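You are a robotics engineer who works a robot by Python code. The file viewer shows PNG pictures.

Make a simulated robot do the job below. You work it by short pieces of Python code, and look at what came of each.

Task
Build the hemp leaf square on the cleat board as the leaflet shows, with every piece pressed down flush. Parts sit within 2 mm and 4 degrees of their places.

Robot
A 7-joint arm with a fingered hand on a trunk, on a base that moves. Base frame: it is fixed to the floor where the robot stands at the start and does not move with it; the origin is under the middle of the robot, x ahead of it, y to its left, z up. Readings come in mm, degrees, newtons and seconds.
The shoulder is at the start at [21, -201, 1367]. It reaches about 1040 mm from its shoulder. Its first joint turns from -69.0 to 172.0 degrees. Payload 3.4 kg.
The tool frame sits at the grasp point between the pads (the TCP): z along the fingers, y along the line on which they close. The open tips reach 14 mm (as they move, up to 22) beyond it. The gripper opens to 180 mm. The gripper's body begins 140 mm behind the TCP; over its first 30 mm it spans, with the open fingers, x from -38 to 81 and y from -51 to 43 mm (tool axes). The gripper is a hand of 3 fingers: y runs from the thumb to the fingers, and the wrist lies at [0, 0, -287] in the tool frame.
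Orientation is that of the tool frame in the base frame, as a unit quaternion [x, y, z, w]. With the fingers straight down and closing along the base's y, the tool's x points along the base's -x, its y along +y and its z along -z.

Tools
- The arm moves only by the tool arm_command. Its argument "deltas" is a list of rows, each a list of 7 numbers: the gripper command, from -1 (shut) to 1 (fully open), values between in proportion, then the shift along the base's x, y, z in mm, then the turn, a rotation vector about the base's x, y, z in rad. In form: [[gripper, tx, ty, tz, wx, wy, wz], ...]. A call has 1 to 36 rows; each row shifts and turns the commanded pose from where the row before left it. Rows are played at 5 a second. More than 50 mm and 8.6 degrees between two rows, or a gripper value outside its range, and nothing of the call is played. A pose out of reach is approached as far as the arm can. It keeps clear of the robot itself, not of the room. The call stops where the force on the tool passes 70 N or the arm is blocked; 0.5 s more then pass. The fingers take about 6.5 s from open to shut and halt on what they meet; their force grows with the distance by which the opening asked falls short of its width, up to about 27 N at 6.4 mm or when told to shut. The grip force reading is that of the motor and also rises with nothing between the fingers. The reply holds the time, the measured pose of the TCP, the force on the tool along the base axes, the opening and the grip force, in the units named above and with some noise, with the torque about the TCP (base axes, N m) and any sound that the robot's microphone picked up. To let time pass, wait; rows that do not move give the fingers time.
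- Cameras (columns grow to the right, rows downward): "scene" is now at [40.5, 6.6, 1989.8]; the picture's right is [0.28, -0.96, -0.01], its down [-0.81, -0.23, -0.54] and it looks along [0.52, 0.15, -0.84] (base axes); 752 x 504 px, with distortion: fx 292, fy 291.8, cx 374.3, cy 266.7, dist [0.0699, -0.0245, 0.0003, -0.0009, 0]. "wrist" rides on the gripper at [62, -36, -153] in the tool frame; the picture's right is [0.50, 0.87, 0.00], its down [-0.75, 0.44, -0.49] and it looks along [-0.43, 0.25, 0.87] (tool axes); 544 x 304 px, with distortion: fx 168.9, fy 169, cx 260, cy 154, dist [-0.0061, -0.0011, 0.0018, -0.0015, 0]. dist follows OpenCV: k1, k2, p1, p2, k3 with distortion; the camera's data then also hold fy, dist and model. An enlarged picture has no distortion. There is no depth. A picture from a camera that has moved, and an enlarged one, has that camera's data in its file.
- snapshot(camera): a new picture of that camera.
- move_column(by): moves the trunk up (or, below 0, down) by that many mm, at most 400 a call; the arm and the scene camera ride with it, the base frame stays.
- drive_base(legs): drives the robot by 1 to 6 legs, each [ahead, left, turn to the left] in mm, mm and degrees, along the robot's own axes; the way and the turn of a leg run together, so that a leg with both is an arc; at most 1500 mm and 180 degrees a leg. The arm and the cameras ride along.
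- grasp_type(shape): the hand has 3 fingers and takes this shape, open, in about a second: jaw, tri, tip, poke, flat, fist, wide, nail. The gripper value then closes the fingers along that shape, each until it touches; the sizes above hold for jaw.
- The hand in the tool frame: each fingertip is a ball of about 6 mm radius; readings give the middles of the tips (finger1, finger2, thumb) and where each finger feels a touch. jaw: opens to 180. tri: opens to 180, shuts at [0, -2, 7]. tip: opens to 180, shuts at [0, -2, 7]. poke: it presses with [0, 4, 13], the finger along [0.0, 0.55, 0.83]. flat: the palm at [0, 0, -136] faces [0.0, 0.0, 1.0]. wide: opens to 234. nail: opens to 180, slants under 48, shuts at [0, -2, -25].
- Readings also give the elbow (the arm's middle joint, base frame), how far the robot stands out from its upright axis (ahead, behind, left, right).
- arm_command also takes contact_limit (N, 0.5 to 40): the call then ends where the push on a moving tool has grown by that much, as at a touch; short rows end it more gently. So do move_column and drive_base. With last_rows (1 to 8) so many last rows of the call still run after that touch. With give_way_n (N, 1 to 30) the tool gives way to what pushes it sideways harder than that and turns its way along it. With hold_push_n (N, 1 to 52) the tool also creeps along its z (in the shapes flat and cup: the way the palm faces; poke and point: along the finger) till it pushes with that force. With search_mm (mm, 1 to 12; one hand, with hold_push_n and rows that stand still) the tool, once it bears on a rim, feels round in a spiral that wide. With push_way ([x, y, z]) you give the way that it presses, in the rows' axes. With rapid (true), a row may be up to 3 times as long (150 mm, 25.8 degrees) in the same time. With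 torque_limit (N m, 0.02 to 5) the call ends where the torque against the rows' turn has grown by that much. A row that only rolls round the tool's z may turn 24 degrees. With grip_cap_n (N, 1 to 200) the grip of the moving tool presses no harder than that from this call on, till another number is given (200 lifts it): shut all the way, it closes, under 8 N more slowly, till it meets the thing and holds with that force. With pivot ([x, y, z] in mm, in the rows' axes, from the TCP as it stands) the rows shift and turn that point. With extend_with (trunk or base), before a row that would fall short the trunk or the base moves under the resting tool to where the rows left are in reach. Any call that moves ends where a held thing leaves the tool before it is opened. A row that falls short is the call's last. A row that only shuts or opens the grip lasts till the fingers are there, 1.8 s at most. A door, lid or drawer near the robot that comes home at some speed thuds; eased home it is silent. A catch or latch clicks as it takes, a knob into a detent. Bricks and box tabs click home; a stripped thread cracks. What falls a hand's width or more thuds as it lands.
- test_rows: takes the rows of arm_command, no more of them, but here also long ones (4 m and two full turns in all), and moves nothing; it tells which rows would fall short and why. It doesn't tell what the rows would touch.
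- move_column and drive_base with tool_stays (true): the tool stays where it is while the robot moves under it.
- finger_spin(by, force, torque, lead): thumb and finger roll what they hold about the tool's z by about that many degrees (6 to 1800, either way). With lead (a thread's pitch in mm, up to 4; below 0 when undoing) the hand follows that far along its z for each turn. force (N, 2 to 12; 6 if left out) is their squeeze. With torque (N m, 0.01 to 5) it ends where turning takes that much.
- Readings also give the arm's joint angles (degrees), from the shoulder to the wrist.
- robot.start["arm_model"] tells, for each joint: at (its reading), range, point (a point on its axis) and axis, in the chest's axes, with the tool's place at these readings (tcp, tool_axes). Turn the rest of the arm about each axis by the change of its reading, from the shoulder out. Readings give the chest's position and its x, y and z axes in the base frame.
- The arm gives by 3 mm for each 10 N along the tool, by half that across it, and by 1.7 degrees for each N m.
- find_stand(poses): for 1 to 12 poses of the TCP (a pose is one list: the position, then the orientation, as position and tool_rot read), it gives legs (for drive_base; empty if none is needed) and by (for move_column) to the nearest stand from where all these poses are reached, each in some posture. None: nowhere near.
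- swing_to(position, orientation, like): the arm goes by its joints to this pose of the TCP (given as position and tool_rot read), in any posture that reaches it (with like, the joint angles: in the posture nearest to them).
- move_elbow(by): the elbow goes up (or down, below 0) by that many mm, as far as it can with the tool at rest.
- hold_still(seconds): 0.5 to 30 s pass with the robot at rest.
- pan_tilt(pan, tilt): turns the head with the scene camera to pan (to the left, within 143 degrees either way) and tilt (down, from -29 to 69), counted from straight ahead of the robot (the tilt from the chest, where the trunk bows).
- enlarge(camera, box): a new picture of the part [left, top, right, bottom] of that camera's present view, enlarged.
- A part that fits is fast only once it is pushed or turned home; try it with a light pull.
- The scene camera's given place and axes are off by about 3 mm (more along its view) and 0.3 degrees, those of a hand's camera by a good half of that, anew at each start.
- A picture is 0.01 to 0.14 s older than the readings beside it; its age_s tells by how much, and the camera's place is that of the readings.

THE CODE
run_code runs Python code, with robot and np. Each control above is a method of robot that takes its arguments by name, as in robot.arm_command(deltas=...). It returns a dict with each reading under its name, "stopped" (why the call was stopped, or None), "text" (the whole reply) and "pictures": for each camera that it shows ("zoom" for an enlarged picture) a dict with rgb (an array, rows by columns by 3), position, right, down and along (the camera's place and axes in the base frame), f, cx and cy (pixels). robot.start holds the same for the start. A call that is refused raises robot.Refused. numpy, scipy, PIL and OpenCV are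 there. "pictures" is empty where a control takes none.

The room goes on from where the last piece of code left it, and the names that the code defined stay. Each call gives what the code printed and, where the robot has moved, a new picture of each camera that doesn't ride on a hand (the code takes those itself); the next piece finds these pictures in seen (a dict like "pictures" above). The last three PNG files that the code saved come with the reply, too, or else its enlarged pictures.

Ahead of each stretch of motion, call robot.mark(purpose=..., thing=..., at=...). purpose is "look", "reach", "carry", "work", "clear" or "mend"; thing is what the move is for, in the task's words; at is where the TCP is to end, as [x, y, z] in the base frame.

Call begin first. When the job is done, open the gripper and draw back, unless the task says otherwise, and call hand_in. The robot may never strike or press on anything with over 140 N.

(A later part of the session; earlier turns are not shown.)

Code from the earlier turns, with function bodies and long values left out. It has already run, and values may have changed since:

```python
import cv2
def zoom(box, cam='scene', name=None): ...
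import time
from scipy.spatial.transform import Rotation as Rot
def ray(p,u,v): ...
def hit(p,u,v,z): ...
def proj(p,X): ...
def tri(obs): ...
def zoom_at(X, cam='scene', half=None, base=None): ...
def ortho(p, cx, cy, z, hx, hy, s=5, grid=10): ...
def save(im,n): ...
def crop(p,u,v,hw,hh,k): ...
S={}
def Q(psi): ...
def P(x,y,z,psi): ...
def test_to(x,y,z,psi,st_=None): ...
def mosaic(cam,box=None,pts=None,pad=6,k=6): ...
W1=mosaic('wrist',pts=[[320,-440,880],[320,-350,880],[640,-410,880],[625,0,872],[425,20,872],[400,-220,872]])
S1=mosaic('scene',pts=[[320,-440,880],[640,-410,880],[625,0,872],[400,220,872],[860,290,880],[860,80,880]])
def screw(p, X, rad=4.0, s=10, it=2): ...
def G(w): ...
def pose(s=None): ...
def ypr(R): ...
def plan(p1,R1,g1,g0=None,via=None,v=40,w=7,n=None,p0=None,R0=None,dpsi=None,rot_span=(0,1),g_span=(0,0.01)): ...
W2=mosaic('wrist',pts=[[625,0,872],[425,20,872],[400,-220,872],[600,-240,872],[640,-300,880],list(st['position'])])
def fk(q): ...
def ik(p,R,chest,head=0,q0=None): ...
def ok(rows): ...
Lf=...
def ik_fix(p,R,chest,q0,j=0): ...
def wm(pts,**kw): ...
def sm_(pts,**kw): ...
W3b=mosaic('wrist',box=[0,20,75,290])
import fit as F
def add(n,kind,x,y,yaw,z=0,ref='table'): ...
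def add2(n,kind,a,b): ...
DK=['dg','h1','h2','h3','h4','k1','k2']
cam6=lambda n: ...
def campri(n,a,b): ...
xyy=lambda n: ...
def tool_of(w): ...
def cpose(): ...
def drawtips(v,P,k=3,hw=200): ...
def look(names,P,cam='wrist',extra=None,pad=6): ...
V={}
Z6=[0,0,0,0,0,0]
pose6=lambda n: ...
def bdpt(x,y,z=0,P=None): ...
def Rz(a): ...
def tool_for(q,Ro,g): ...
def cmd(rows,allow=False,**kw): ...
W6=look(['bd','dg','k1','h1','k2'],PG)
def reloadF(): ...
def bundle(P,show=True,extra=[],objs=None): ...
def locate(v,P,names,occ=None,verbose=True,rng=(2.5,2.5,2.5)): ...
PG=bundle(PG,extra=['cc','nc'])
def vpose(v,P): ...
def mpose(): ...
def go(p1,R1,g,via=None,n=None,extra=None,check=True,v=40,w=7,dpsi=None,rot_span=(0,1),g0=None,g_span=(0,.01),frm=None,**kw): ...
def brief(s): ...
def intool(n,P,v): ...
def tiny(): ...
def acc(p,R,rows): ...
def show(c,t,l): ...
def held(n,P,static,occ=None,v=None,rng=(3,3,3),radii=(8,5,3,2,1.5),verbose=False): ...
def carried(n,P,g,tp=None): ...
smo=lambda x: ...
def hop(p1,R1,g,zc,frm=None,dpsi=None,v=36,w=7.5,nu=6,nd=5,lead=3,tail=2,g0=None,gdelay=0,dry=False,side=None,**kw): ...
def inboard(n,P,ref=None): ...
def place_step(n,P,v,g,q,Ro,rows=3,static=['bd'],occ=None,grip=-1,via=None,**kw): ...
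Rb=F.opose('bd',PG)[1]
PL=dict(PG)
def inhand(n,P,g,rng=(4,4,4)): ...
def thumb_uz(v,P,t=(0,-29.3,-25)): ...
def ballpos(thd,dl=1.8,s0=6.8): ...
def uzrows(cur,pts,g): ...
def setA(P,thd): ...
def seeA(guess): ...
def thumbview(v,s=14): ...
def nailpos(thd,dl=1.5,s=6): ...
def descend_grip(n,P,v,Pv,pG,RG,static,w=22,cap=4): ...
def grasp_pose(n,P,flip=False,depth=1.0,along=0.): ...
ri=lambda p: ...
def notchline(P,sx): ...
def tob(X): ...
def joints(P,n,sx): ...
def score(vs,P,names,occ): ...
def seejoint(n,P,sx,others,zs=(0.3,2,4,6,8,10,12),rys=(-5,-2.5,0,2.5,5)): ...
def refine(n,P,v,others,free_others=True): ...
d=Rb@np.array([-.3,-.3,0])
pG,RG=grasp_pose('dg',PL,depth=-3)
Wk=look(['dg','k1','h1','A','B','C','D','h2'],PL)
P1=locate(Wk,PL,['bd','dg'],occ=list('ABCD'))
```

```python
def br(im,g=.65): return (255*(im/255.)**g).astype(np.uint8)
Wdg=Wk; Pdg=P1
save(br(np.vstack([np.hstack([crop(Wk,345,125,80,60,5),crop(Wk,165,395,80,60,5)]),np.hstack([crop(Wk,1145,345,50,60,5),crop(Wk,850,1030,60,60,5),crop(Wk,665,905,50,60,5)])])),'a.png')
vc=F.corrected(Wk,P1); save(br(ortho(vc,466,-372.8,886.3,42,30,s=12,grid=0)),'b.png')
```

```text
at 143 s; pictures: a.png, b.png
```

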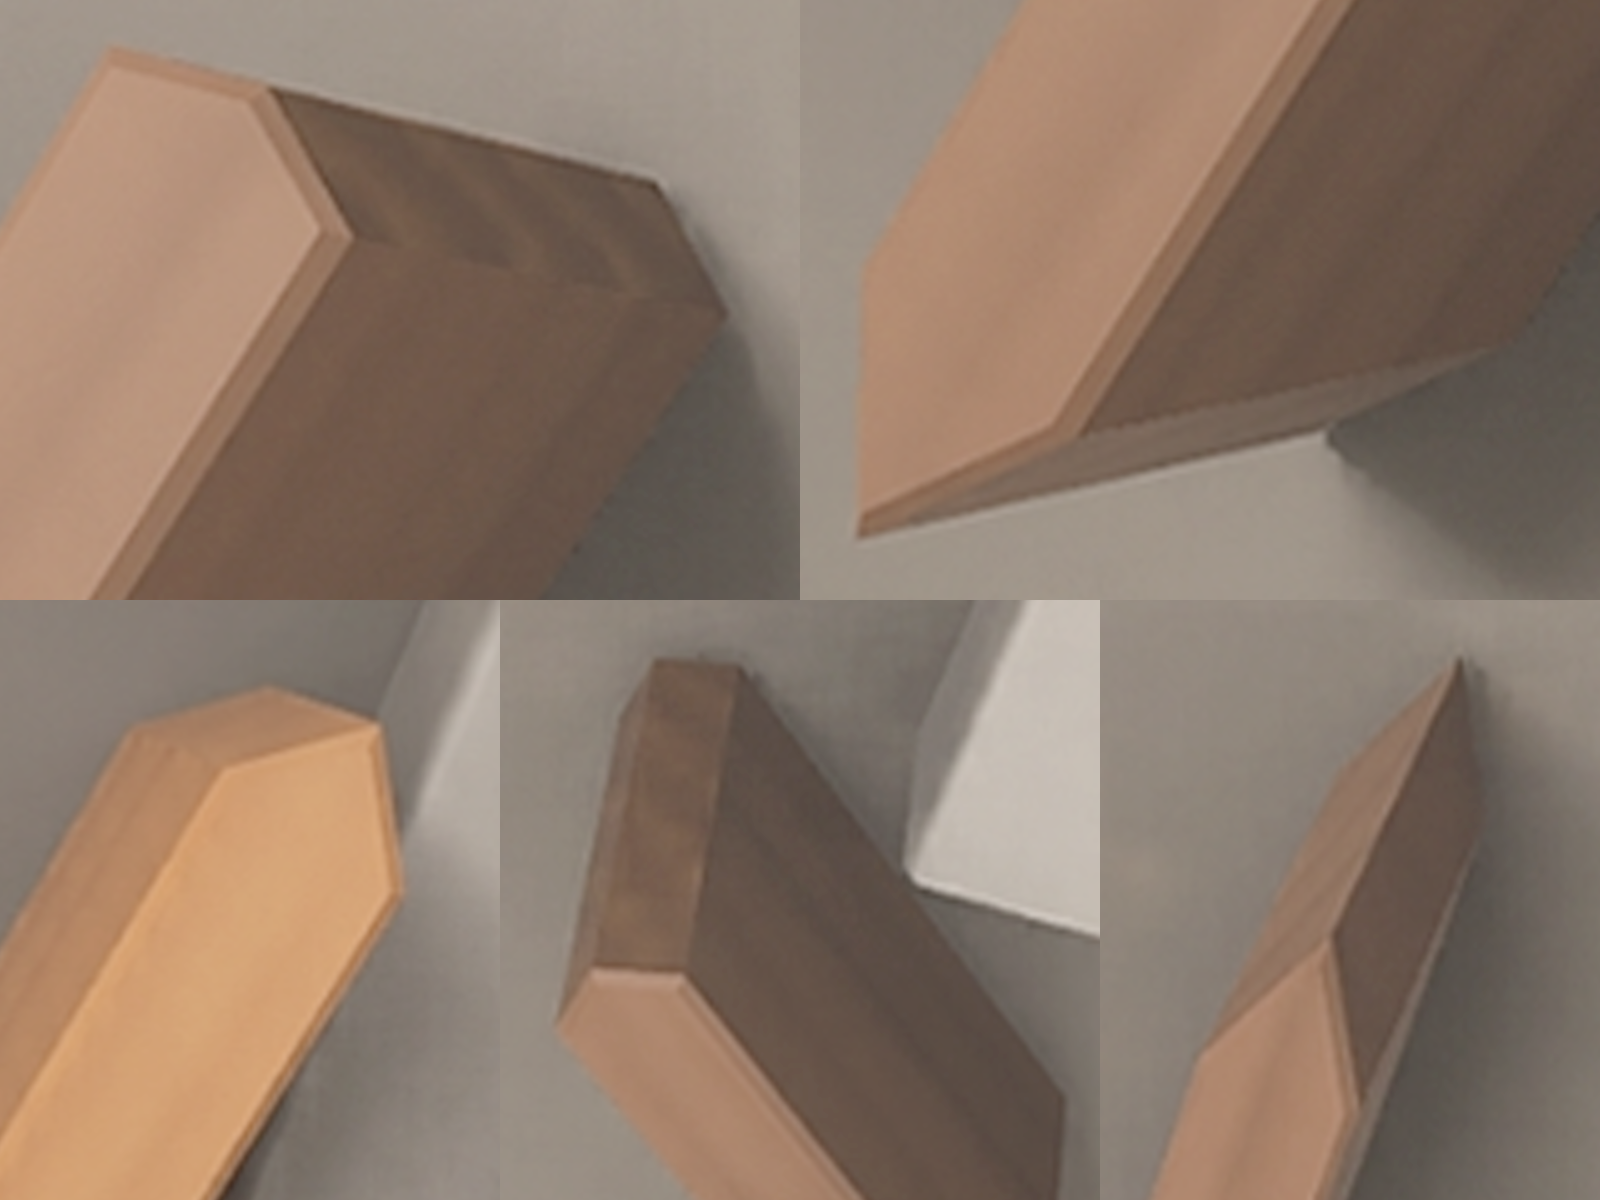

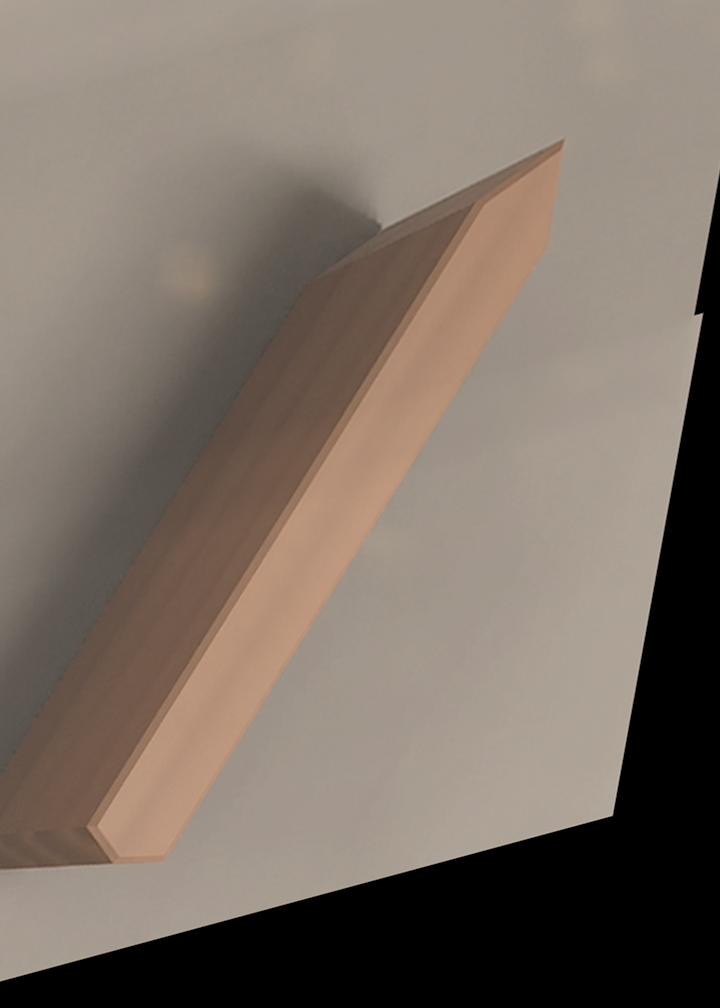

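```python
src=open('fit.py').read()
old=src[src.index("    elif kind in('diag','hinge','key'):"):src.index("    elif kind=='board':")]
new='''    elif kind!='board':
        g=lambda k:P.get(kind+k,0.)
        L=g('L')/2;a=g('a');b=g('b');t=P['ti']/2;h=P['hi'];c=P['ic'];cb=P['icb']
        pr=np.array([(L,g('ya')),(L-a-g('da'),t),(-L+b+g('db'),t),(-L,g('yb')),(-L+b-g('db'),-t),(L-a+g('da'),-t)])
        e=np.roll(pr,-1,0)-pr;e/=np.linalg.norm(e,axis=1)[:,None];n1=np.c_[-e[:,1],e[:,0]];n0=np.roll(n1,1,0)
        ins=pr+c*(n0+n1)/(1+(n0*n1).sum(1))[:,None]
        lo=[(x-np.sign(x)*g('tp'),y,cb) for x,y in pr];hi=[(x,y,h-c) for x,y in pr];tp=[(x,y,h) for x,y in ins]
        E=prism_edges(lo,hi)+[(tp[i],tp[(i+1)%6]) for i in range(6)];S=[np.array(lo+hi+tp)]
'''
open('fit.py','w').write(src.replace(old,new)); reloadF()
for P in (PL,PG,Pdg): P.update(ic=.4,icb=.4,ti=7.0,hi=23.5)
for k,v in V.items():
    if k[0]=='W': print(k,[ (s['n'],len(s['ei'])) for s in F.samples(v,PL,DK,occ=DK+['bd']) if len(s['ei'])>120],end='; ')
tiny()
```

```text
W4 []; W5 []; W7 [('dg', 264), ('h1', 208), ('h2', 222), ('h3', 122), ('h4', 185), ('k2', 121)]; W8 []; W9 []; W10 []; W11 []; W12 []; W13 [('dg', 265), ('k1', 153)]; W14 [('dg', 270), ('k1', 150)]; W15 [('dg', 228), ('k1', 147)]; W16 [('dg', 230), ('k1', 144)]; W18 []; W19 []; W20 []; W21 [('dg', 256)]; W22 [('dg', 238)]; W23 [('dg', 262)]; W24 [('dg', 234)]; W25 [('dg', 220)]; W26 [('dg', 250)]; W27 [('dg', 278)]; W28 [('dg', 235), ('k1', 122)]; W29 [('dg', 313)]; W30 [('dg', 268)]; W31 [('dg', 258)]; W32 [('dg', 260)]; W33 [('dg', 261)]; W34 []; W35 []; W36 [('dg', 366), ('k1', 136)]; W37 [('dg', 359), ('k1', 141)]; W38 [('dg', 354), ('k1', 146)]; W39 [('dg', 346), ('k1', 184)]; W41 [('dg', 339), ('k1', 187)]; W43 [('dg', 326), ('k1', 186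)]; W45 []; W46 []; W47 [('k1', 215)]; W48 [('k1', 202)]; W50 [('k1', 198)]; W52 [('k1', 192)]; W54 [('k1', 192)]; W56 [('k1', 183)]; W58 [('k1', 175)]; W60 [('dg', 354), ('h1', 288), ('h2', 467), ('k1', 183), ('k2', 202)];
at 143 s; pictures: t.png
```

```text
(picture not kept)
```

```python
PS=dict(PL)
vs=[(W1,DK),(W2,['dg','h1']),(W6,['dg','h1','h2','h4','k2']),(W3b,['h1','k1','k2']),(S1,DK),(S['h2'],['h2','h3','h4','k2'])]
for k,ns in [('W13',['dg','k1']),('W37',['dg']),('W43',['dg','k1']),('W47',['k1']),('W60',['dg','h1','h2','k1'])]:
    PS=locate(V[k],PS,['bd'],occ=list('ABCD') if k in('W47','W60') else ['B'],verbose=False); vs.append((V[k],ns))
PS.update(hingeb=2.2,hingea=8.45,hingeL=72,keya=3.5,keyb=2.2,diagL=140,diaga=3.5,diagb=3.5)
fr=sum([xyy(n) for n in DK],[])
PS=F.fit(PS,vs,fr+['table'],radii=(5,3,2),occ=['bd'],verbose=False)
sh2=['ti','hi','icb','table']+[k+x for k in('diag','hinge','key') for x in('L','a','b','tp')]
PS=F.fit(PS,vs,fr+sh2,radii=(3,2,1.5,1.5),occ=['bd'],verbose=False); print({k:round(float(PS[k]),2) for k in sh2})
PT=dict(PS); PT['_kind']=dict(PS['_kind'])
for n in ['h1','h2','h3','h4','k1','k2']:
    k0=PS['_kind'][n]; PT['_kind'][n]=n+'_'
    for x in('L','a','b','tp'): PT[n+'_'+x]=PS[k0+x]
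    ks=[n+'_'+x for x in('L','a','b','ya','yb','da','db')]
    PT=F.fit(PT,[(v,[n]) for v,ns in vs if n in ns],xyy(n)+ks,radii=(3,2,1.5,1.5),occ=['bd']+DK)
tiny()
```

```text
{'ti': 7.0, 'hi': -2.3, 'icb': -25.42, 'table': 888.49, 'diagL': 139.78, 'diaga': 3.53, 'diagb': 3.54, 'diagtp': 0.01, 'hingeL': 71.52, 'hingea': 8.46, 'hingeb': 1.47, 'hingetp': -0.02, 'keyL': 38.65, 'keya': 3.47, 'keyb': 2.35, 'keytp': -0.04}
n 1174 rms 0.120 h1.x=602.72(0.05) h1.y=-294.69(0.03) h1.yaw=171.37(0.09) h1_L=71.46(0.11) h1_a=8.59(0.31) h1_b=1.77(0.24) h1_ya=0.01(0.09) h1_yb=0.18(0.45) h1_da=0.10(0.32) h1_db=-0.54(0.22)
n 1101 rms 0.174 h2.x=466.51(0.11) h2.y=-371.62(0.07) h2.yaw=-31.93(0.05) h2_L=71.65(0.27) h2_a=8.58(0.70) h2_b=1.93(0.15) h2_ya=-0.08(0.16) h2_yb=0.10(0.15) h2_da=0.00(0.58) h2_db=-0.48(0.08)
n 537 rms 0.139 h3.x=368.62(0.14) h3.y=-366.42(0.06) h3.yaw=14.63(0.17) h3_L=71.54(0.29) h3_a=8.55(0.91) h3_b=1.95(0.30) h3_ya=0.11(0.39) h3_yb=0.28(0.76) h3_da=0.18(1.06) h3_db=0.38(0.20)
n 673 rms 0.147 h4.x=389.17(0.32) h4.y=-423.10(0.12) h4.yaw=-17.04(0.24) h4_L=71.13(0.66) h4_a=7.77(0.61) h4_b=1.51(0.89) h4_ya=0.26(0.37) h4_yb=-0.20(0.58) h4_da=0.25(0.54) h4_db=0.36(0.38)
n 1052 rms 0.165 k1.x=609.74(0.03) k1.y=-239.49(0.03) k1.yaw=42.71(0.14) k1_L=38.65(0.06) k1_a=3.45(0.10) k1_b=2.36(0.07) k1_ya=0.06(0.09) k1_yb=-0.01(0.14) k1_da=-0.13(0.11) k1_db=-0.01(0.06)
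n 470 rms 0.131 k2.x=618.28(0.09) k2.y=-385.40(0.09) k2.yaw=-42.28(0.36) k2_L=38.60(0.21) k2_a=3.50(0.27) k2_b=2.19(0.24) k2_ya=-0.13(0.33) k2_yb=-0.13(0.21) k2_da=0.08(0.22) k2_db=0.04(0.15)
at 143 s; pictures: t.png
```

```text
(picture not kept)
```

```python
PL['_kind']=dict(PL['_kind']); PL['_kind'].update(h1='hl',h2='hl',h3='hr',h4='hr')
PL.update(diagL=139.75,diaga=3.5,diagb=3.5,keyL=38.65,keya=3.5,keyb=2.34,ti=7.0,hi=23.45,icb=.4,ic=.4)
for k,s in (('hl',-1),('hr',1)): PL.update({k+'L':71.55,k+'a':8.45,k+'b':1.895,k+'db':.445*s})
for n in DK:
    for k in xyy(n): PL[k]=PT[k]
P1=locate(Wdg,PL,['bd','dg','h2'],occ=list('ABCD'))
P2=F.fit(P1,[(Wdg,list('ABCD'))],sum([xyy(o) for o in 'ABCD'],[])+['B.rx'],radii=(3,2,1.5),occ=['bd'],verbose=False)
for n in 'ABCD':
    inboard(n,P2)
    for k in pose6(n): PL[k]=P2[k]
def corners(P,z=22.):
    # inner corners of the frame, board coordinates, keyed by (sx,sy)
    ln={}
    for n in 'ABCD':
        q,M=F.opose(n,P); c=tob(q+M@[0,0,z])[:2]; nr=(Rb.T@M[:,1])[:2]; nr/=np.linalg.norm(nr); nr*=np.sign(nr@c); ln[n]=(nr,nr@c-3.5)
    return {(sx,sy):np.linalg.solve([ln[a][0],ln[b][0]],[ln[a][1],ln[b][1]]) for sx,a in((1,'C'),(-1,'D')) for sy,b in((1,'B'),(-1,'A'))}
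cs=corners(PL); print(cs,np.linalg.norm(cs[1,-1]-cs[-1,1]))
def seg_pose(a,b,z=0.,pitch=0.):
    # object +x end at a, -x end at b (board xy)
    d=np.array(a)-b; c=(np.array(a)+b)/2
    return bdpt(c[0],c[1],.3+z),Rz(PG['bd.yaw']+np.degrees(np.arctan2(d[1],d[0])))*Rot.from_euler('y',pitch,degrees=True)
pG,RG=grasp_pose('dg',PL,depth=-3)
gG=descend_grip('dg',PL,Wdg,P1,pG,RG,['bd'])
qG,RoG=seg_pose(cs[1,-1],cs[-1,1]); pT,RT=tool_for(qG,RoG,gG)
robot.mark(purpose='carry',thing='diagonal piece',at=ri(pT))
cmd([[-1,0,-.3,1.5,0,0,0],[-1,0,-.5,2.5,0,0,0]])
Wk,P1,gG=held('dg',carried('dg',PL,gG),['bd','D']); save(F.overlay(Wk,P1,['dg'],1,pad=80),'a.png')
```

```text
n 1968 rms 0.226 W60.0=-0.51(0.03) W60.1=0.59(0.06) W60.2=-0.33(0.02) W60.3=0.03(0.02) W60.4=0.03(0.01) W60.5=-0.07(0.01)
A in board: bottom centre [  0.08 -52.88   0.32] yaw,pitch,roll [-0.03  0.02 -0.15]
B in board: bottom centre [ 0.07 53.28  0.28] yaw,pitch,roll [-180.     -0.09    0.13]
C in board: bottom centre [53.03  0.43  0.38] yaw,pitch,roll [-90.05  -0.09  -0.04]
D in board: bottom centre [-53.04   0.16   0.26] yaw,pitch,roll [-89.99  -0.05  -0.09]
{(1, 1): array([49.59, 49.83]), (1, -1): array([ 49.5 , -49.34]), (-1, 1): array([-49.51,  49.83]), (-1, -1): array([-49.49, -49.3 ])} 140.13854295605813
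t 144.0 pos [499.9, -241.5, 889.3] ypr [-15.4   0.    0. ] F [-0.2, 0.1, -0.3] w 20.9 gf 0.1 tips [[15.3, 9.7, 8.4], [-13.9, 8.8, 7.4], [0.0, -16.1, 8.1]] stop None {}
  err [ 0.19 -0.86 -0.09] [ 0.02  0.06 -0.19] q [91.3, 66.1, -120.9, 106.9, 80.7, -61.5, -31.7]
dg top centre in tool [ 0.23 -3.14  2.82] axis [-57.3    0.18  -0.1 ] up [  0.1   0.  -57.3]
  residual [-0.01  0.89  0.18]
t 145.7 pos [499.5, -239.6, 888.3] ypr [-15.4   0.    0. ] F [-0.01, 0.21, -0.05] w 4.8 gf 4.1 tips [[5.5, 3.2, 6.7], [-5.5, 4.0, 7.2], [-1.1, -10.8, 8.5]] stop None {'touch': [[4.1, 1.3, 7.7], [-4.1, 1.3, 7.9], [0.2, -6.7, 7.5]]}
t 146.8 pos [502.6, -240.6, 893.1] ypr [-15.4   -0.02  -0.11] F [0.2, -0.1, 0.1] w 5.8 gf 4.3 tips [[5.5, 3.2, 6.7], [-5.5, 4.0, 7.2], [0.5, -12.3, 7.8]] stop None {'touch': [[4.6, 0.6, 6.4], [-3.6, 0.4, 7.1], [0.0, -8.5, 7.9]]}
n 328 rms 0.134 dg.x=501.20(0.06) dg.y=-243.15(0.06) dg.z=4.58(0.42) dg.yaw=-15.31(0.05) dg.rx=2.31(0.10) dg.ry=-1.54(0.27)
dg top centre in tool [ 0.67 -3.99  1.98] axis [-57.28   0.07  -1.55] up [  1.54  -2.26 -57.23]
at 147 s; pictures: scene, a.png
```

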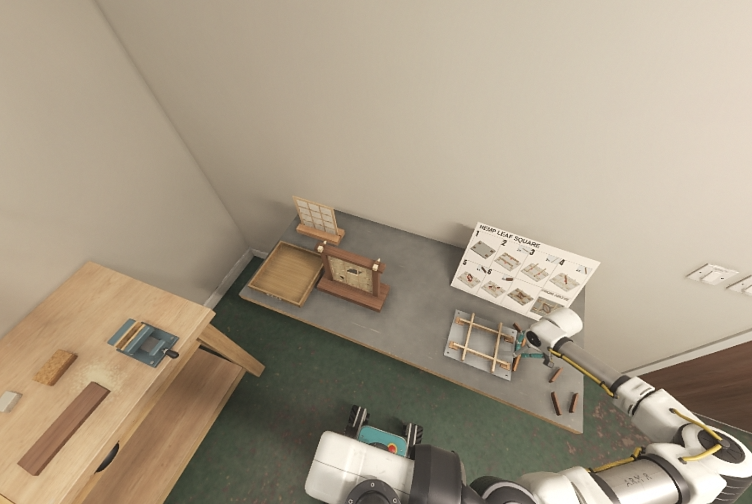

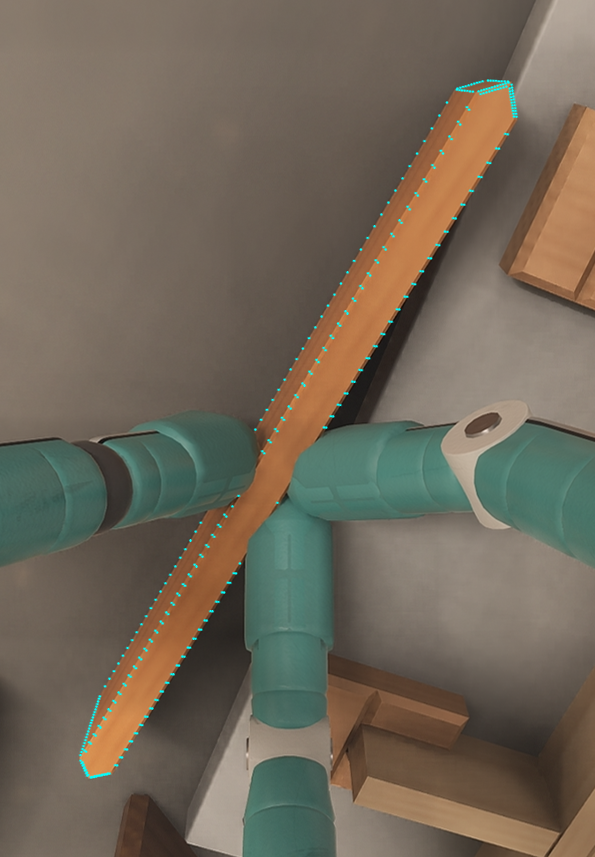

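```python
uG=(cs[1,-1]-cs[-1,1]); uG/=np.linalg.norm(uG)
q_,R_=seg_pose(cs[1,-1]-uG*1.5,cs[-1,1]-uG*1.5,30,2.0); pT,RT=tool_for(q_,R_,gG)
hop(pT,RT,-1,940,nu=6,lead=5,nd=3,tail=1,v=30)
FR=list('ABCD')
def see(n,P,others,move=[],verbose=True,rng=(3,3,2),starts=((0,0),(0,-1.5),(0,1.5),(-2,0),(2,0)),pic=None,prior=None):
    """fit piece n (6 dof) and the pieces in move (x,y,yaw) with both cameras"""
    v=look([n,'bd'],P); s=look(['bd',n],P,'scene'); al=others+[n,'bd']; stat=[o for o in others if o in FR]
    P=locate(v,P,['bd']+stat,occ=al,verbose=False); P=locate(s,P,['bd']+stat,occ=al,verbose=False); res=[]
    for rx,ry in starts:
        Q_=dict(P); Q_[n+'.rx']+=rx; Q_[n+'.ry']+=ry
        d,sc=F.search(v,Q_,[n],rng=rng,step=.4,blur=2,occ=others)
        for k,x in zip('xyz',d): Q_[n+'.'+k]+=x
        Q_=F.fit(Q_,[(v,[n])],pose6(n),radii=(10,6,3),occ=others,verbose=False)
        Q_=F.fit(Q_,[(v,[n]),(s,[n])],pose6(n),radii=(3,2,1.5),occ=others,verbose=False)
        res.append((2*score([v],Q_,[n],others)+score([s],Q_,[n],others),Q_))
    P=max(res,key=lambda x:x[0])[1]
    fr=sum([xyy(o) for o in move],[])
    if move: P=F.fit(P,[(v,move),(s,move)],fr,radii=(6,4,2),occ=al,verbose=False)
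    P=F.fit(P,[(v,al),(s,al)],fr+pose6(n)+cam6(v['id'])+cam6(s['id']),radii=(2,1.5),prior={**campri(v['id'],.8,.08),**campri(s['id'],.8,.08)},verbose=False)
    if verbose:
        for o in move:
            if o not in FR: ends(o,P)
        ends(n,P)
    if pic:
        a=F.overlay(v,P,[n]+[o for o in move if o not in FR],pic,occ=al,pad=60); b=F.overlay(s,P,[n]+[o for o in move if o not in FR],3,occ=al,pad=40)
        H=max(a.shape[0],b.shape[0]); save(np.hstack([np.pad(x,((0,H-x.shape[0]),(0,0),(0,0))) for x in (a,b)]),'a.png')
    else: tiny()
    return v,s,P,intool(n,P,v)
def tips(n,P,z=0):
    q,M=F.opose(n,P); L=P[P['_kind'][n]+'L']/2; return [tob(q+M@[s*L,0,z])-[0,0,.3] for s in(1,-1)]
def ends(n,P):
    a,b=tips(n,P); print(n,'bottom tips +x',a,'-x',b,'yaw,pitch,roll',np.array([(P[n+'.yaw']-P['bd.yaw']+180)%360-180,P[n+'.ry'],P[n+'.rx']]))
Wk,Sk,P1,gG=see('dg',carried('dg',PL,gG),FR,move=FR,pic=1); print(corners(P1))
```

```text
t 151.0 pos [507.2, -104.4, 927.9] ypr [38.94 -3.68  1.13] F [-0.4, 0.9, -0.1] w 5.0 gf 4.0 tips [[4.6, 4.1, 7.0], [-5.5, 4.0, 7.2], [0.5, -12.3, 7.8]] stop None {'touch': [[3.3, 1.1, 7.4], [-3.5, 1.4, 6.5], [-0.1, -7.5, 7.8]]}
  err [-0.02  1.77 -1.25] [ 0.33 -0.16 -0.02] q [94.0, 53.0, -119.0, 114.9, 79.8, -69.6, -65.4]
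dg bottom tips +x [ 49.81 -47.97  26.84] -x [-48.8   50.88  32.6 ] yaw,pitch,roll [-45.07   2.36  -0.31]
dg top centre in tool [ 0.9  -3.61  1.94] axis [-57.29   0.09  -0.91] up [  0.91  -1.78 -57.27]
{(1, 1): array([49.51, 49.89]), (1, -1): array([ 49.43, -49.31]), (-1, 1): array([-49.58,  49.84]), (-1, -1): array([-49.55, -49.27])}
at 151 s; pictures: scene, a.png
```

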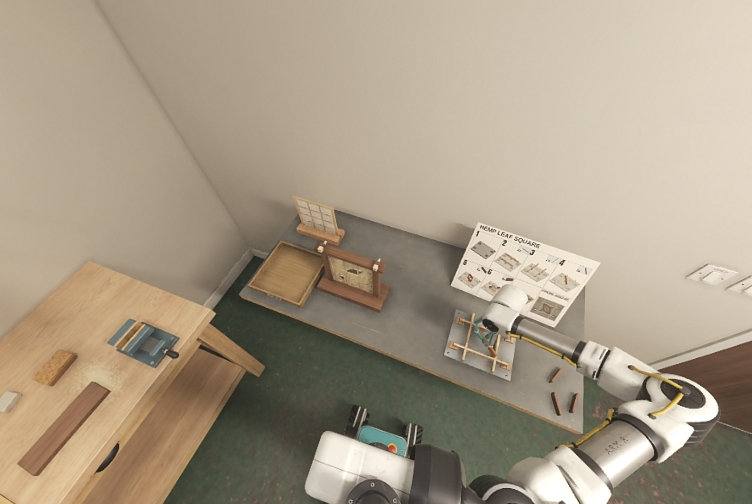

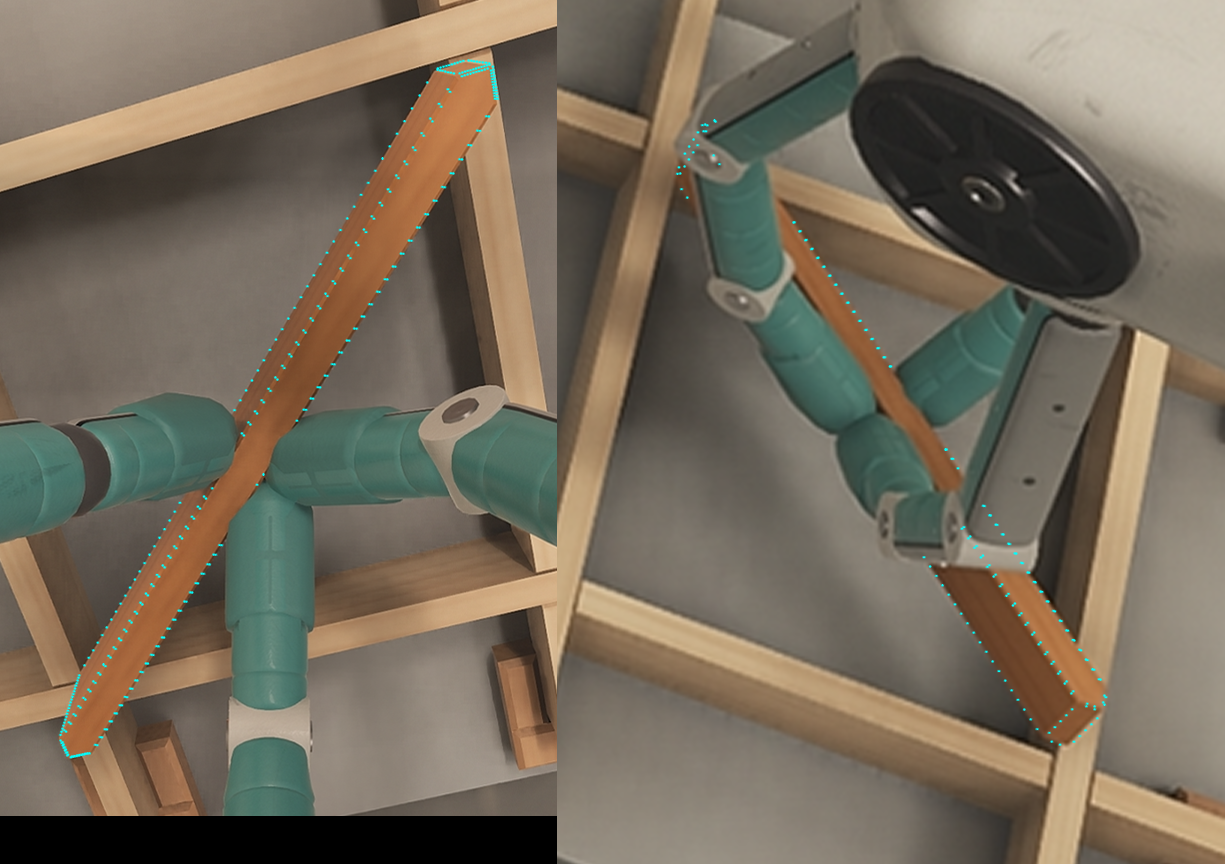

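```python
def tip_pose(n,a,z,yaw,pitch,back=0.,end=1,side=0.):
    R=Rz(PG['bd.yaw']+yaw)*Rot.from_euler('y',pitch,degrees=True); L=PL[PL['_kind'][n]+'L']/2
    u=np.array([np.cos(np.radians(yaw)),np.sin(np.radians(yaw))]); a=np.array(a)-end*back*u+side*np.array([-u[1],u[0]])
    return bdpt(a[0],a[1],z+.3)-R.apply([end*L,0,0]),R
def steps(v,P,g,wps,grip=-1,**kw):
    pp,Rp=vpose(v,P); rows=[]
    for q,Ro in wps:
        p,R=tool_for(q,Ro,g); rows.append([grip,*(p-pp),*(R*Rp.inv()).as_rotvec()]); pp,Rp=p,R
    cmd(rows,**kw); return pp,Rp
def upd(P,names):
    for n in names:
        for k in pose6(n): PL[k]=P[k]
upd(P1,FR); cs=corners(PL); a=cs[1,-1]
tp=steps(Wk,P1,gG,[tip_pose('dg',a,25,-45,2.2,1.8),tip_pose('dg',a,22.5,-45,2.2,1.8),tip_pose('dg',a,20.8,-45,2.2,1.3),tip_pose('dg',a,20.5,-45,2.2,0)],contact_limit=3,allow=True)
Wk,Sk,P1,gG=see('dg',carried('dg',PL,gG,tp),FR,move=FR); print(corners(P1))
```

```text
t 152.2 pos [507.9, -105.9, 922.4] ypr [38.94 -3.68  1.13] F [-0.2, 1.0, -0.3] w 5.0 gf 3.5 tips [[4.6, 4.1, 7.0], [-5.5, 4.0, 7.2], [0.5, -12.3, 7.8]] stop None {'touch': [[2.9, 1.3, 6.6], [-2.7, 1.1, 7.0], [-1.0, -7.2, 7.9]]}
dg bottom tips +x [ 49.36 -49.02  21.38] -x [-49.27  49.93  24.67] yaw,pitch,roll [-45.09   1.35   0.35]
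dg top centre in tool [ 1.13 -3.83  1.98] axis [-57.27   0.07  -1.91] up [  1.91  -2.46 -57.22]
{(1, 1): array([49.67, 49.91]), (1, -1): array([ 49.79, -49.42]), (-1, 1): array([-49.61,  49.86]), (-1, -1): array([-49.58, -49.39])}
at 152 s; pictures: scene, t.png
```

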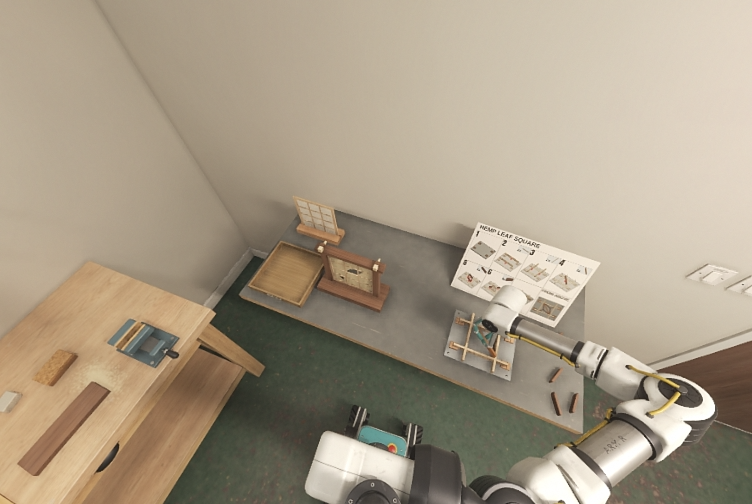

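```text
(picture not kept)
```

```python
upd(P1,FR); cs=corners(PL)
tp=steps(Wk,P1,gG,[seg_pose(cs[1,-1],cs[-1,1],22.7,1.3),seg_pose(cs[1,-1],cs[-1,1],21.6,.6),seg_pose(cs[1,-1],cs[-1,1],20.3,0)],contact_limit=3,allow=True)
Wk,Sk,P1,gG=see('dg',carried('dg',PL,gG,tp),FR,move=FR); print(corners(P1))
```

```text
t 153.3 pos [509.0, -106.9, 920.1] ypr [38.9  -3.44  0.12] F [-0.4, -0.5, -0.3] w 5.2 gf 4.3 tips [[4.6, 4.1, 7.0], [-5.5, 4.0, 7.2], [-0.3, -10.8, 7.2]] stop None {'touch': [[2.9, 2.1, 7.5], [-2.6, 2.3, 7.3], [0.0, -7.0, 7.0]]}
dg bottom tips +x [ 47.81 -48.81  19.14] -x [-50.59  50.39  21.89] yaw,pitch,roll [-45.23   1.13   1.09]
dg top centre in tool [ 1.89 -3.61  1.9 ] axis [-57.29  -0.03  -1.08] up [  1.08  -3.54 -57.18]
{(1, 1): array([49.75, 49.74]), (1, -1): array([ 50.06, -49.88]), (-1, 1): array([-49.65,  49.76]), (-1, -1): array([-49.33, -49.7 ])}
at 153 s; pictures: scene, t.png
```

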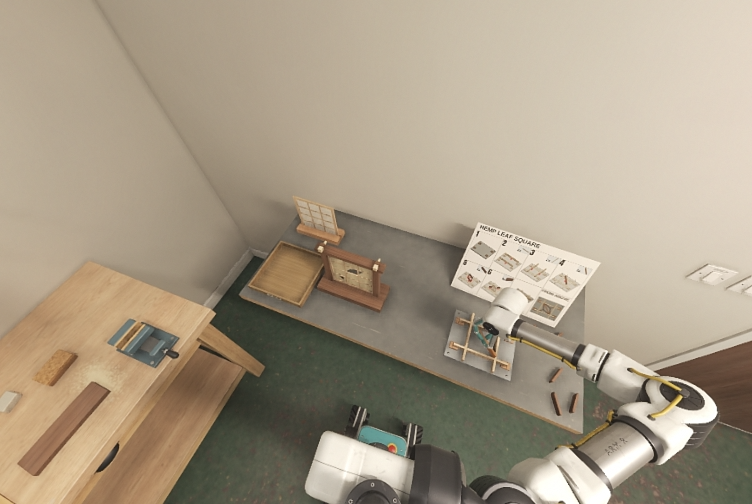

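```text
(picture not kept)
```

```python
src=open('fit.py').read()
src=src.replace("k=int(min(max(1,ln[i]//step),60))","k=int(min(max(1,ln[i]//step),60)) if P['_kind'][n] in('board','up','down') else int(min(max(1,ln[i]//(step*.4)),36))")
open('fit.py','w').write(src); reloadF()
rs=np.random.default_rng(0)
def best_fit(n,P,v,s,others,N=24,sp=.7,sa=1.0):
    res=[]
    for i in range(N):
        Q_=dict(P)
        if i:
            for k in 'xyz': Q_[n+'.'+k]+=rs.normal()*sp
            Q_[n+'.rx']+=rs.normal()*sa; Q_[n+'.ry']+=rs.normal()*sa
        if i%3==0:
            d,sc=F.search(v,Q_,[n],rng=(2.4,2.4,0),step=.3,blur=2,occ=others); Q_[n+'.x']+=d[0]; Q_[n+'.y']+=d[1]
        pri={k:(Q_[k],1.0 if k[-2]=='.' else 1.5) for k in pose6(n)}
        Q_=F.fit(Q_,[(v,[n]),(s,[n])],pose6(n),radii=(8,5,3),occ=others,verbose=False,prior={k:(m,x*.3) for k,(m,x) in pri.items()})
        Q_=F.fit(Q_,[(v,[n]),(s,[n])],pose6(n),radii=(3,2,1.5),occ=others,verbose=False,prior=pri)
        res.append((score([v],Q_,[n],others)+.7*score([s],Q_,[n],others),Q_))
    res.sort(key=lambda x:-x[0]); return res
def see(n,P,others,move=[],pic=None,vs=None,N=15,top=1,**kw):
    v,s=vs or (look([n,'bd'],P),look(['bd',n],P,'scene')); al=others+[n,'bd']
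    P=locate(v,P,['bd'],occ=al,verbose=False); P=locate(s,P,['bd'],occ=al,verbose=False)
    fr=sum([xyy(o) for o in move],[]); cf=cam6(v['id'])+cam6(s['id']); pri={**campri(v['id'],.8,.08),**campri(s['id'],.8,.08)}
    if move:
        P=F.fit(P,[(v,move),(s,move)],fr,radii=(6,4,2),occ=al,verbose=False)
        P=F.fit(P,[(v,others+['bd']),(s,others+['bd'])],fr+cf,radii=(2,1.5),occ=al,prior=pri,verbose=False)
    res=best_fit(n,P,v,s,others,N,**kw)
    for sc,Q_ in res[1:top]: print('  alt %.3f'%sc,end=' '); ends(n,Q_)
    P=res[0][1]
    for o in move:
        if o not in FR: ends(o,P)
    print('%.3f'%res[0][0],end=' '); ends(n,P)
    if pic:
        sh=[n]+[o for o in move if o not in FR]
        a=F.overlay(v,P,sh,pic,occ=al,pad=60); b=F.overlay(s,P,sh,3,occ=al,pad=40)
        H=max(a.shape[0],b.shape[0]); save(np.hstack([np.pad(x,((0,H-x.shape[0]),(0,0),(0,0))) for x in (a,b)]),'a.png')
    else: tiny()
    return v,s,P,intool(n,P,v)
gG0=(gG[0]+[-.76,0,0],gG[1])
t0=time.time(); Wk,Sk,P1,gG=see('dg',carried('dg',PL,gG0,tp),FR,move=FR,vs=(Wk,Sk),top=5); print(corners(P1),time.time()-t0)
def closeups(v,s,P,pts,hw=50,k=5):
    vc=F.corrected(v,P); sc=F.corrected(s,P)
    return np.vstack([np.hstack([crop(vc,*proj(vc,bdpt(*p)),hw,hw*.8,k) for p in pts]),np.hstack([crop(sc,*proj(sc,bdpt(*p)),hw/2,hw*.4,k*2) for p in pts])])
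save(closeups(Wk,Sk,P1,[(49,-49,33),(-49,49,33)]),'a.png')
```

```text
alt 1.184 dg bottom tips +x [ 48.69 -49.67  18.99] -x [-49.72  49.52  21.91] yaw,pitch,roll [-45.23   1.2    1.1 ]
  alt 1.183 dg bottom tips +x [ 48.36 -49.44  19.54] -x [-49.99  49.82  21.78] yaw,pitch,roll [-45.26   0.92   1.11]
  alt 1.183 dg bottom tips +x [ 48.69 -49.67  19.05] -x [-49.72  49.51  21.91] yaw,pitch,roll [-45.22   1.17   1.1 ]
  alt 1.182 dg bottom tips +x [ 48.69 -49.67  19.  ] -x [-49.72  49.51  21.88] yaw,pitch,roll [-45.22   1.18   1.1 ]
1.186 dg bottom tips +x [ 48.37 -49.45  19.59] -x [-49.98  49.81  21.72] yaw,pitch,roll [-45.26   0.87   1.1 ]
dg top centre in tool [ 1.16 -3.64  1.73] axis [-57.28  -0.07  -1.33] up [  1.34  -3.55 -57.17]
{(1, 1): array([49.75, 49.74]), (1, -1): array([ 50.06, -49.88]), (-1, 1): array([-49.65,  49.76]), (-1, -1): array([-49.33, -49.7 ])} 7.792876720428467
at 153 s; pictures: t.png, a.png
```

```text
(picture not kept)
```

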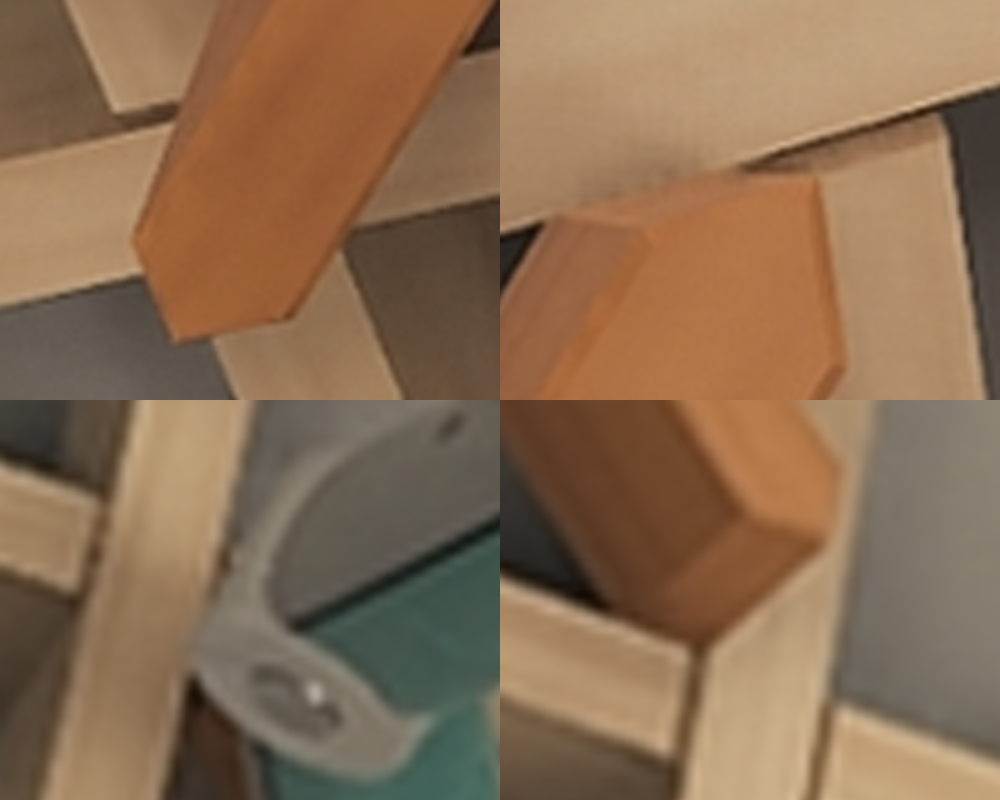

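```python
upd(P1,FR); cs=corners(PL)
q0,M0=F.opose('dg',P1); q1,R1=seg_pose(cs[1,-1],cs[-1,1],0,0); c=(q0+q1)/2
tp=steps(Wk,P1,gG,[(np.r_[c[:2],q1[2]+z],R1) for z in (19.5,18,15.5,12.5,9,6,3.5,1.5,0)],contact_limit=3,allow=True)
Wk,Sk,P1,gG2=see('dg',carried('dg',PL,gG),FR,move=FR,top=3,pic=1); print(corners(P1))
```

```text
t 155.5 pos [507.1, -106.6, 905.1] ypr [39.41 -3.31 -1.31] F [0.9, 1.1, 0.1] w 5.7 gf 3.7 tips [[4.0, 3.7, 6.5], [-5.5, 4.0, 7.2], [-0.3, -10.8, 7.2]] stop stopped in row 8: the force on the tool changed by as much as was asked; the commanded pose now lies on the row's line, as far along as the tool got {'touch': [[1.8, 2.2, 6.5], None, [-0.3, -7.6, 7.4]]}
  alt 1.224 dg bottom tips +x [ 48.47 -48.16   1.08] -x [-50.16  50.02  13.82] yaw,pitch,roll [-44.87   5.23  -0.3 ]
  alt 1.224 dg bottom tips +x [ 48.47 -48.16   1.07] -x [-50.16  50.03  13.82] yaw,pitch,roll [-44.87   5.23  -0.29]
1.225 dg bottom tips +x [ 48.47 -48.17   1.08] -x [-50.16  50.02  13.8 ] yaw,pitch,roll [-44.87   5.22  -0.31]
dg top centre in tool [-0.22 -3.62  1.15] axis [-57.15   0.13   4.16] up [ -4.16  -3.17 -57.06]
{(1, 1): array([49.35, 50.2 ]), (1, -1): array([ 50.01, -49.59]), (-1, 1): array([-50.08,  50.17]), (-1, -1): array([-49.32, -49.54])}
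at 155 s; pictures: scene, a.png
```

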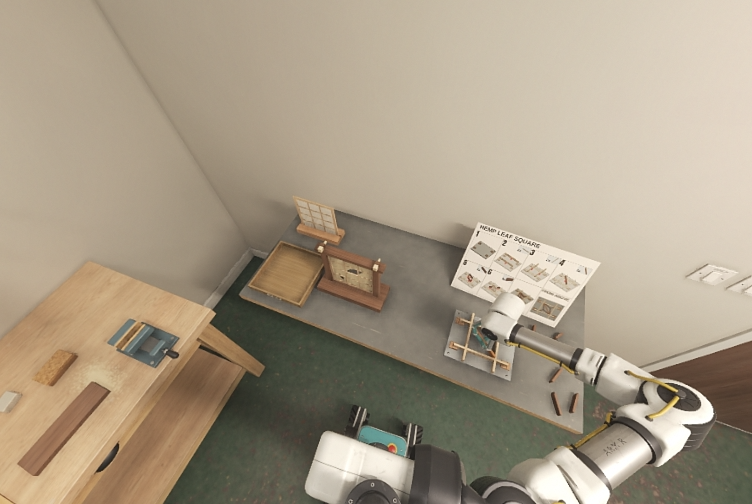

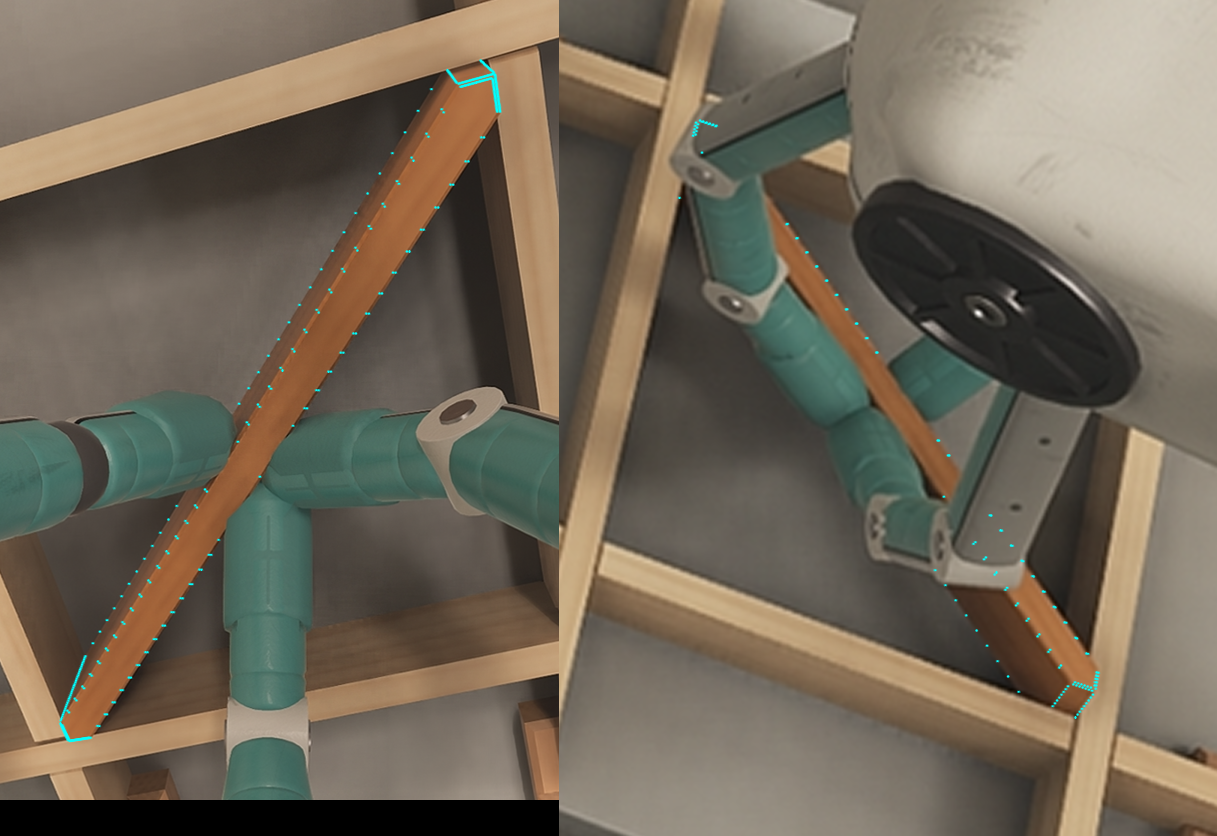

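```python
d=Rb@np.r_[uG*.4,0]
cmd([[-1,d[0],d[1],-1,0,0,0]]+[[-1,0,0,-z,0,0,0] for z in (1.2,1.3,1.5,1.5,1.3)],contact_limit=6,allow=True)
def seed(n,P,q,R):
    P=dict(P); e=R.as_euler('ZYX',degrees=True); P.update({n+'.x':q[0],n+'.y':q[1],n+'.z':q[2]-P['table'],n+'.yaw':e[0],n+'.ry':e[1],n+'.rx':e[2]}); return P
vs_=(look(['bd','dg'],P1),look(['bd','dg'],P1,'scene'))
ra=see('dg',P1,FR,move=FR,vs=vs_)
rb=see('dg',seed('dg',PL,*seg_pose(cs[1,-1],cs[-1,1],0,0)),FR,move=FR,vs=vs_,pic=1)
```

```text
t 157.1 pos [507.8, -105.8, 899.9] ypr [39.3  -3.38 -1.45] F [-0.5, -0.3, 0.5] w 5.7 gf 3.9 tips [[4.4, 4.2, 5.8], [-5.5, 4.0, 7.2], [-0.3, -10.8, 7.2]] stop None {'touch': [None, None, [-0.2, -7.7, 6.4]]}
1.009 dg bottom tips +x [ 49.14 -48.54   0.62] -x [-50.04  49.21  12.42] yaw,pitch,roll [-44.59   4.85   0.55]
dg top centre in tool [ 0.28 -4.6  -3.36] axis [-57.17   0.41   3.78] up [ -3.8   -3.98 -57.04]
1.221 dg bottom tips +x [ 50.   -49.61   0.76] -x [-48.47  49.53   3.  ] yaw,pitch,roll [-45.2    0.92   0.41]
dg top centre in tool [ 0.69 -3.69  1.16] axis [-57.3   -0.43  -0.1 ] up [  0.13  -3.87 -57.17]
at 157 s; pictures: scene, t.png, a.png
```

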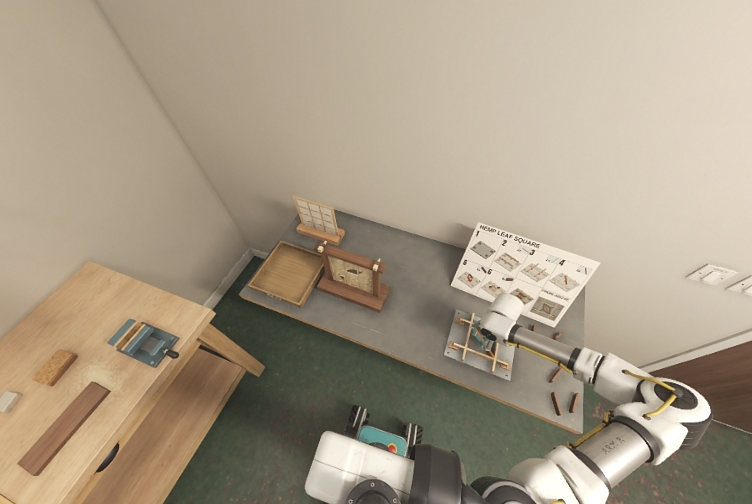

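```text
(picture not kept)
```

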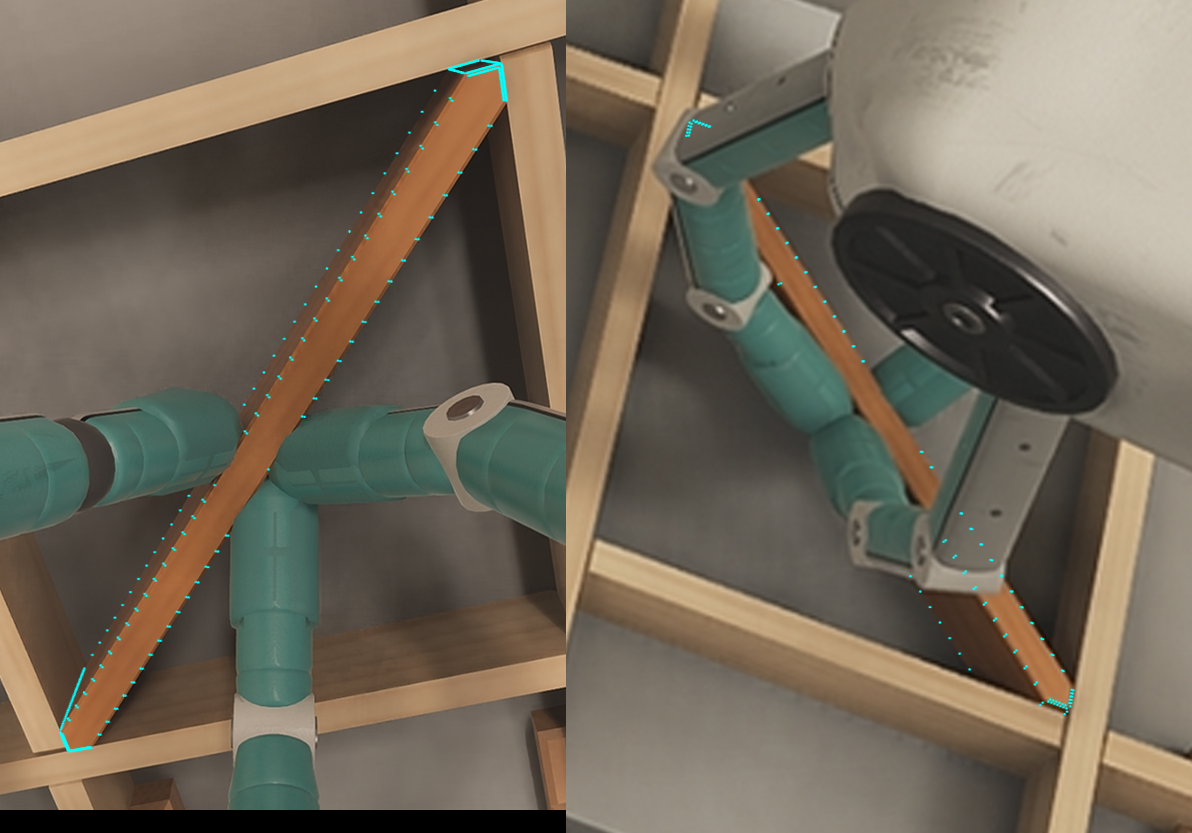

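```python
d=Rb@np.r_[-uG*.4,0]
cmd([[-1,d[0],d[1],-1.3,0,0,0],[-1,0,0,-1.2,0,0,0],[-1,0,0,-1.0,0,0,0]])
Wk,Sk,P1,_=see('dg',seed('dg',PL,*seg_pose(cs[1,-1],cs[-1,1],0,0)),FR,move=FR); print(corners(P1))
assert max(t[2] for t in tips('dg',P1))<.7
upd(P1,FR+['dg'])
robot.mark(purpose='clear',thing='diagonal piece',at=ri(mpose()[0]+[0,0,30]))
cmd([[G(26)]+Z6])
pH,RH=grasp_pose('h1',PL,flip=True,depth=-3.3,along=-22); print(pH,ypr(RH))
robot.mark(purpose='reach',thing='first hinge piece',at=ri(pH))
print('leaflet clearance',np.linalg.norm(Lf-(pH+[0,0,75]),axis=1).min(),np.linalg.norm(Lf-(pH+RH.apply([62,-36,-140])),axis=1).min())
save(thumbview(Wk,10),'a.png')
```

```text
t 157.9 pos [507.1, -105.4, 897.1] ypr [39.3  -3.38 -1.45] F [-0.2, -1.0, 2.8] w 5.5 gf 3.9 tips [[4.4, 4.2, 5.8], [-5.7, 4.2, 6.0], [-0.3, -10.8, 7.2]] stop None {'touch': [[1.4, 1.9, 7.3], None, [0.1, -7.3, 7.1]]}
1.214 dg bottom tips +x [ 50.04 -49.51   0.28] -x [-48.41  49.67  -0.61] yaw,pitch,roll [-45.21  -0.36   0.04]
dg top centre in tool [ 0.9  -3.78  0.73] axis [-57.28  -0.54  -1.33] up [  1.36  -3.5  -57.18]
{(1, 1): array([50.07, 49.58]), (1, -1): array([ 50.06, -49.77]), (-1, 1): array([-49.32,  49.75]), (-1, -1): array([-49.29, -49.72])}
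t 159.3 pos [507.6, -105.3, 895.8] ypr [39.3  -3.42 -1.34] F [-0.08, -0.02, 0.97] w 27.2 gf 0.0 tips [[15.9, 10.0, 7.5], [-15.5, 9.7, 6.9], [0.1, -20.6, 6.6]] stop None {}
[ 625.07 -294.04  889.58] [-8.63 -0.   -0.  ]
leaflet clearance 88.7237518356937 173.8570555304836
at 159 s; pictures: scene, t.png, a.png
```

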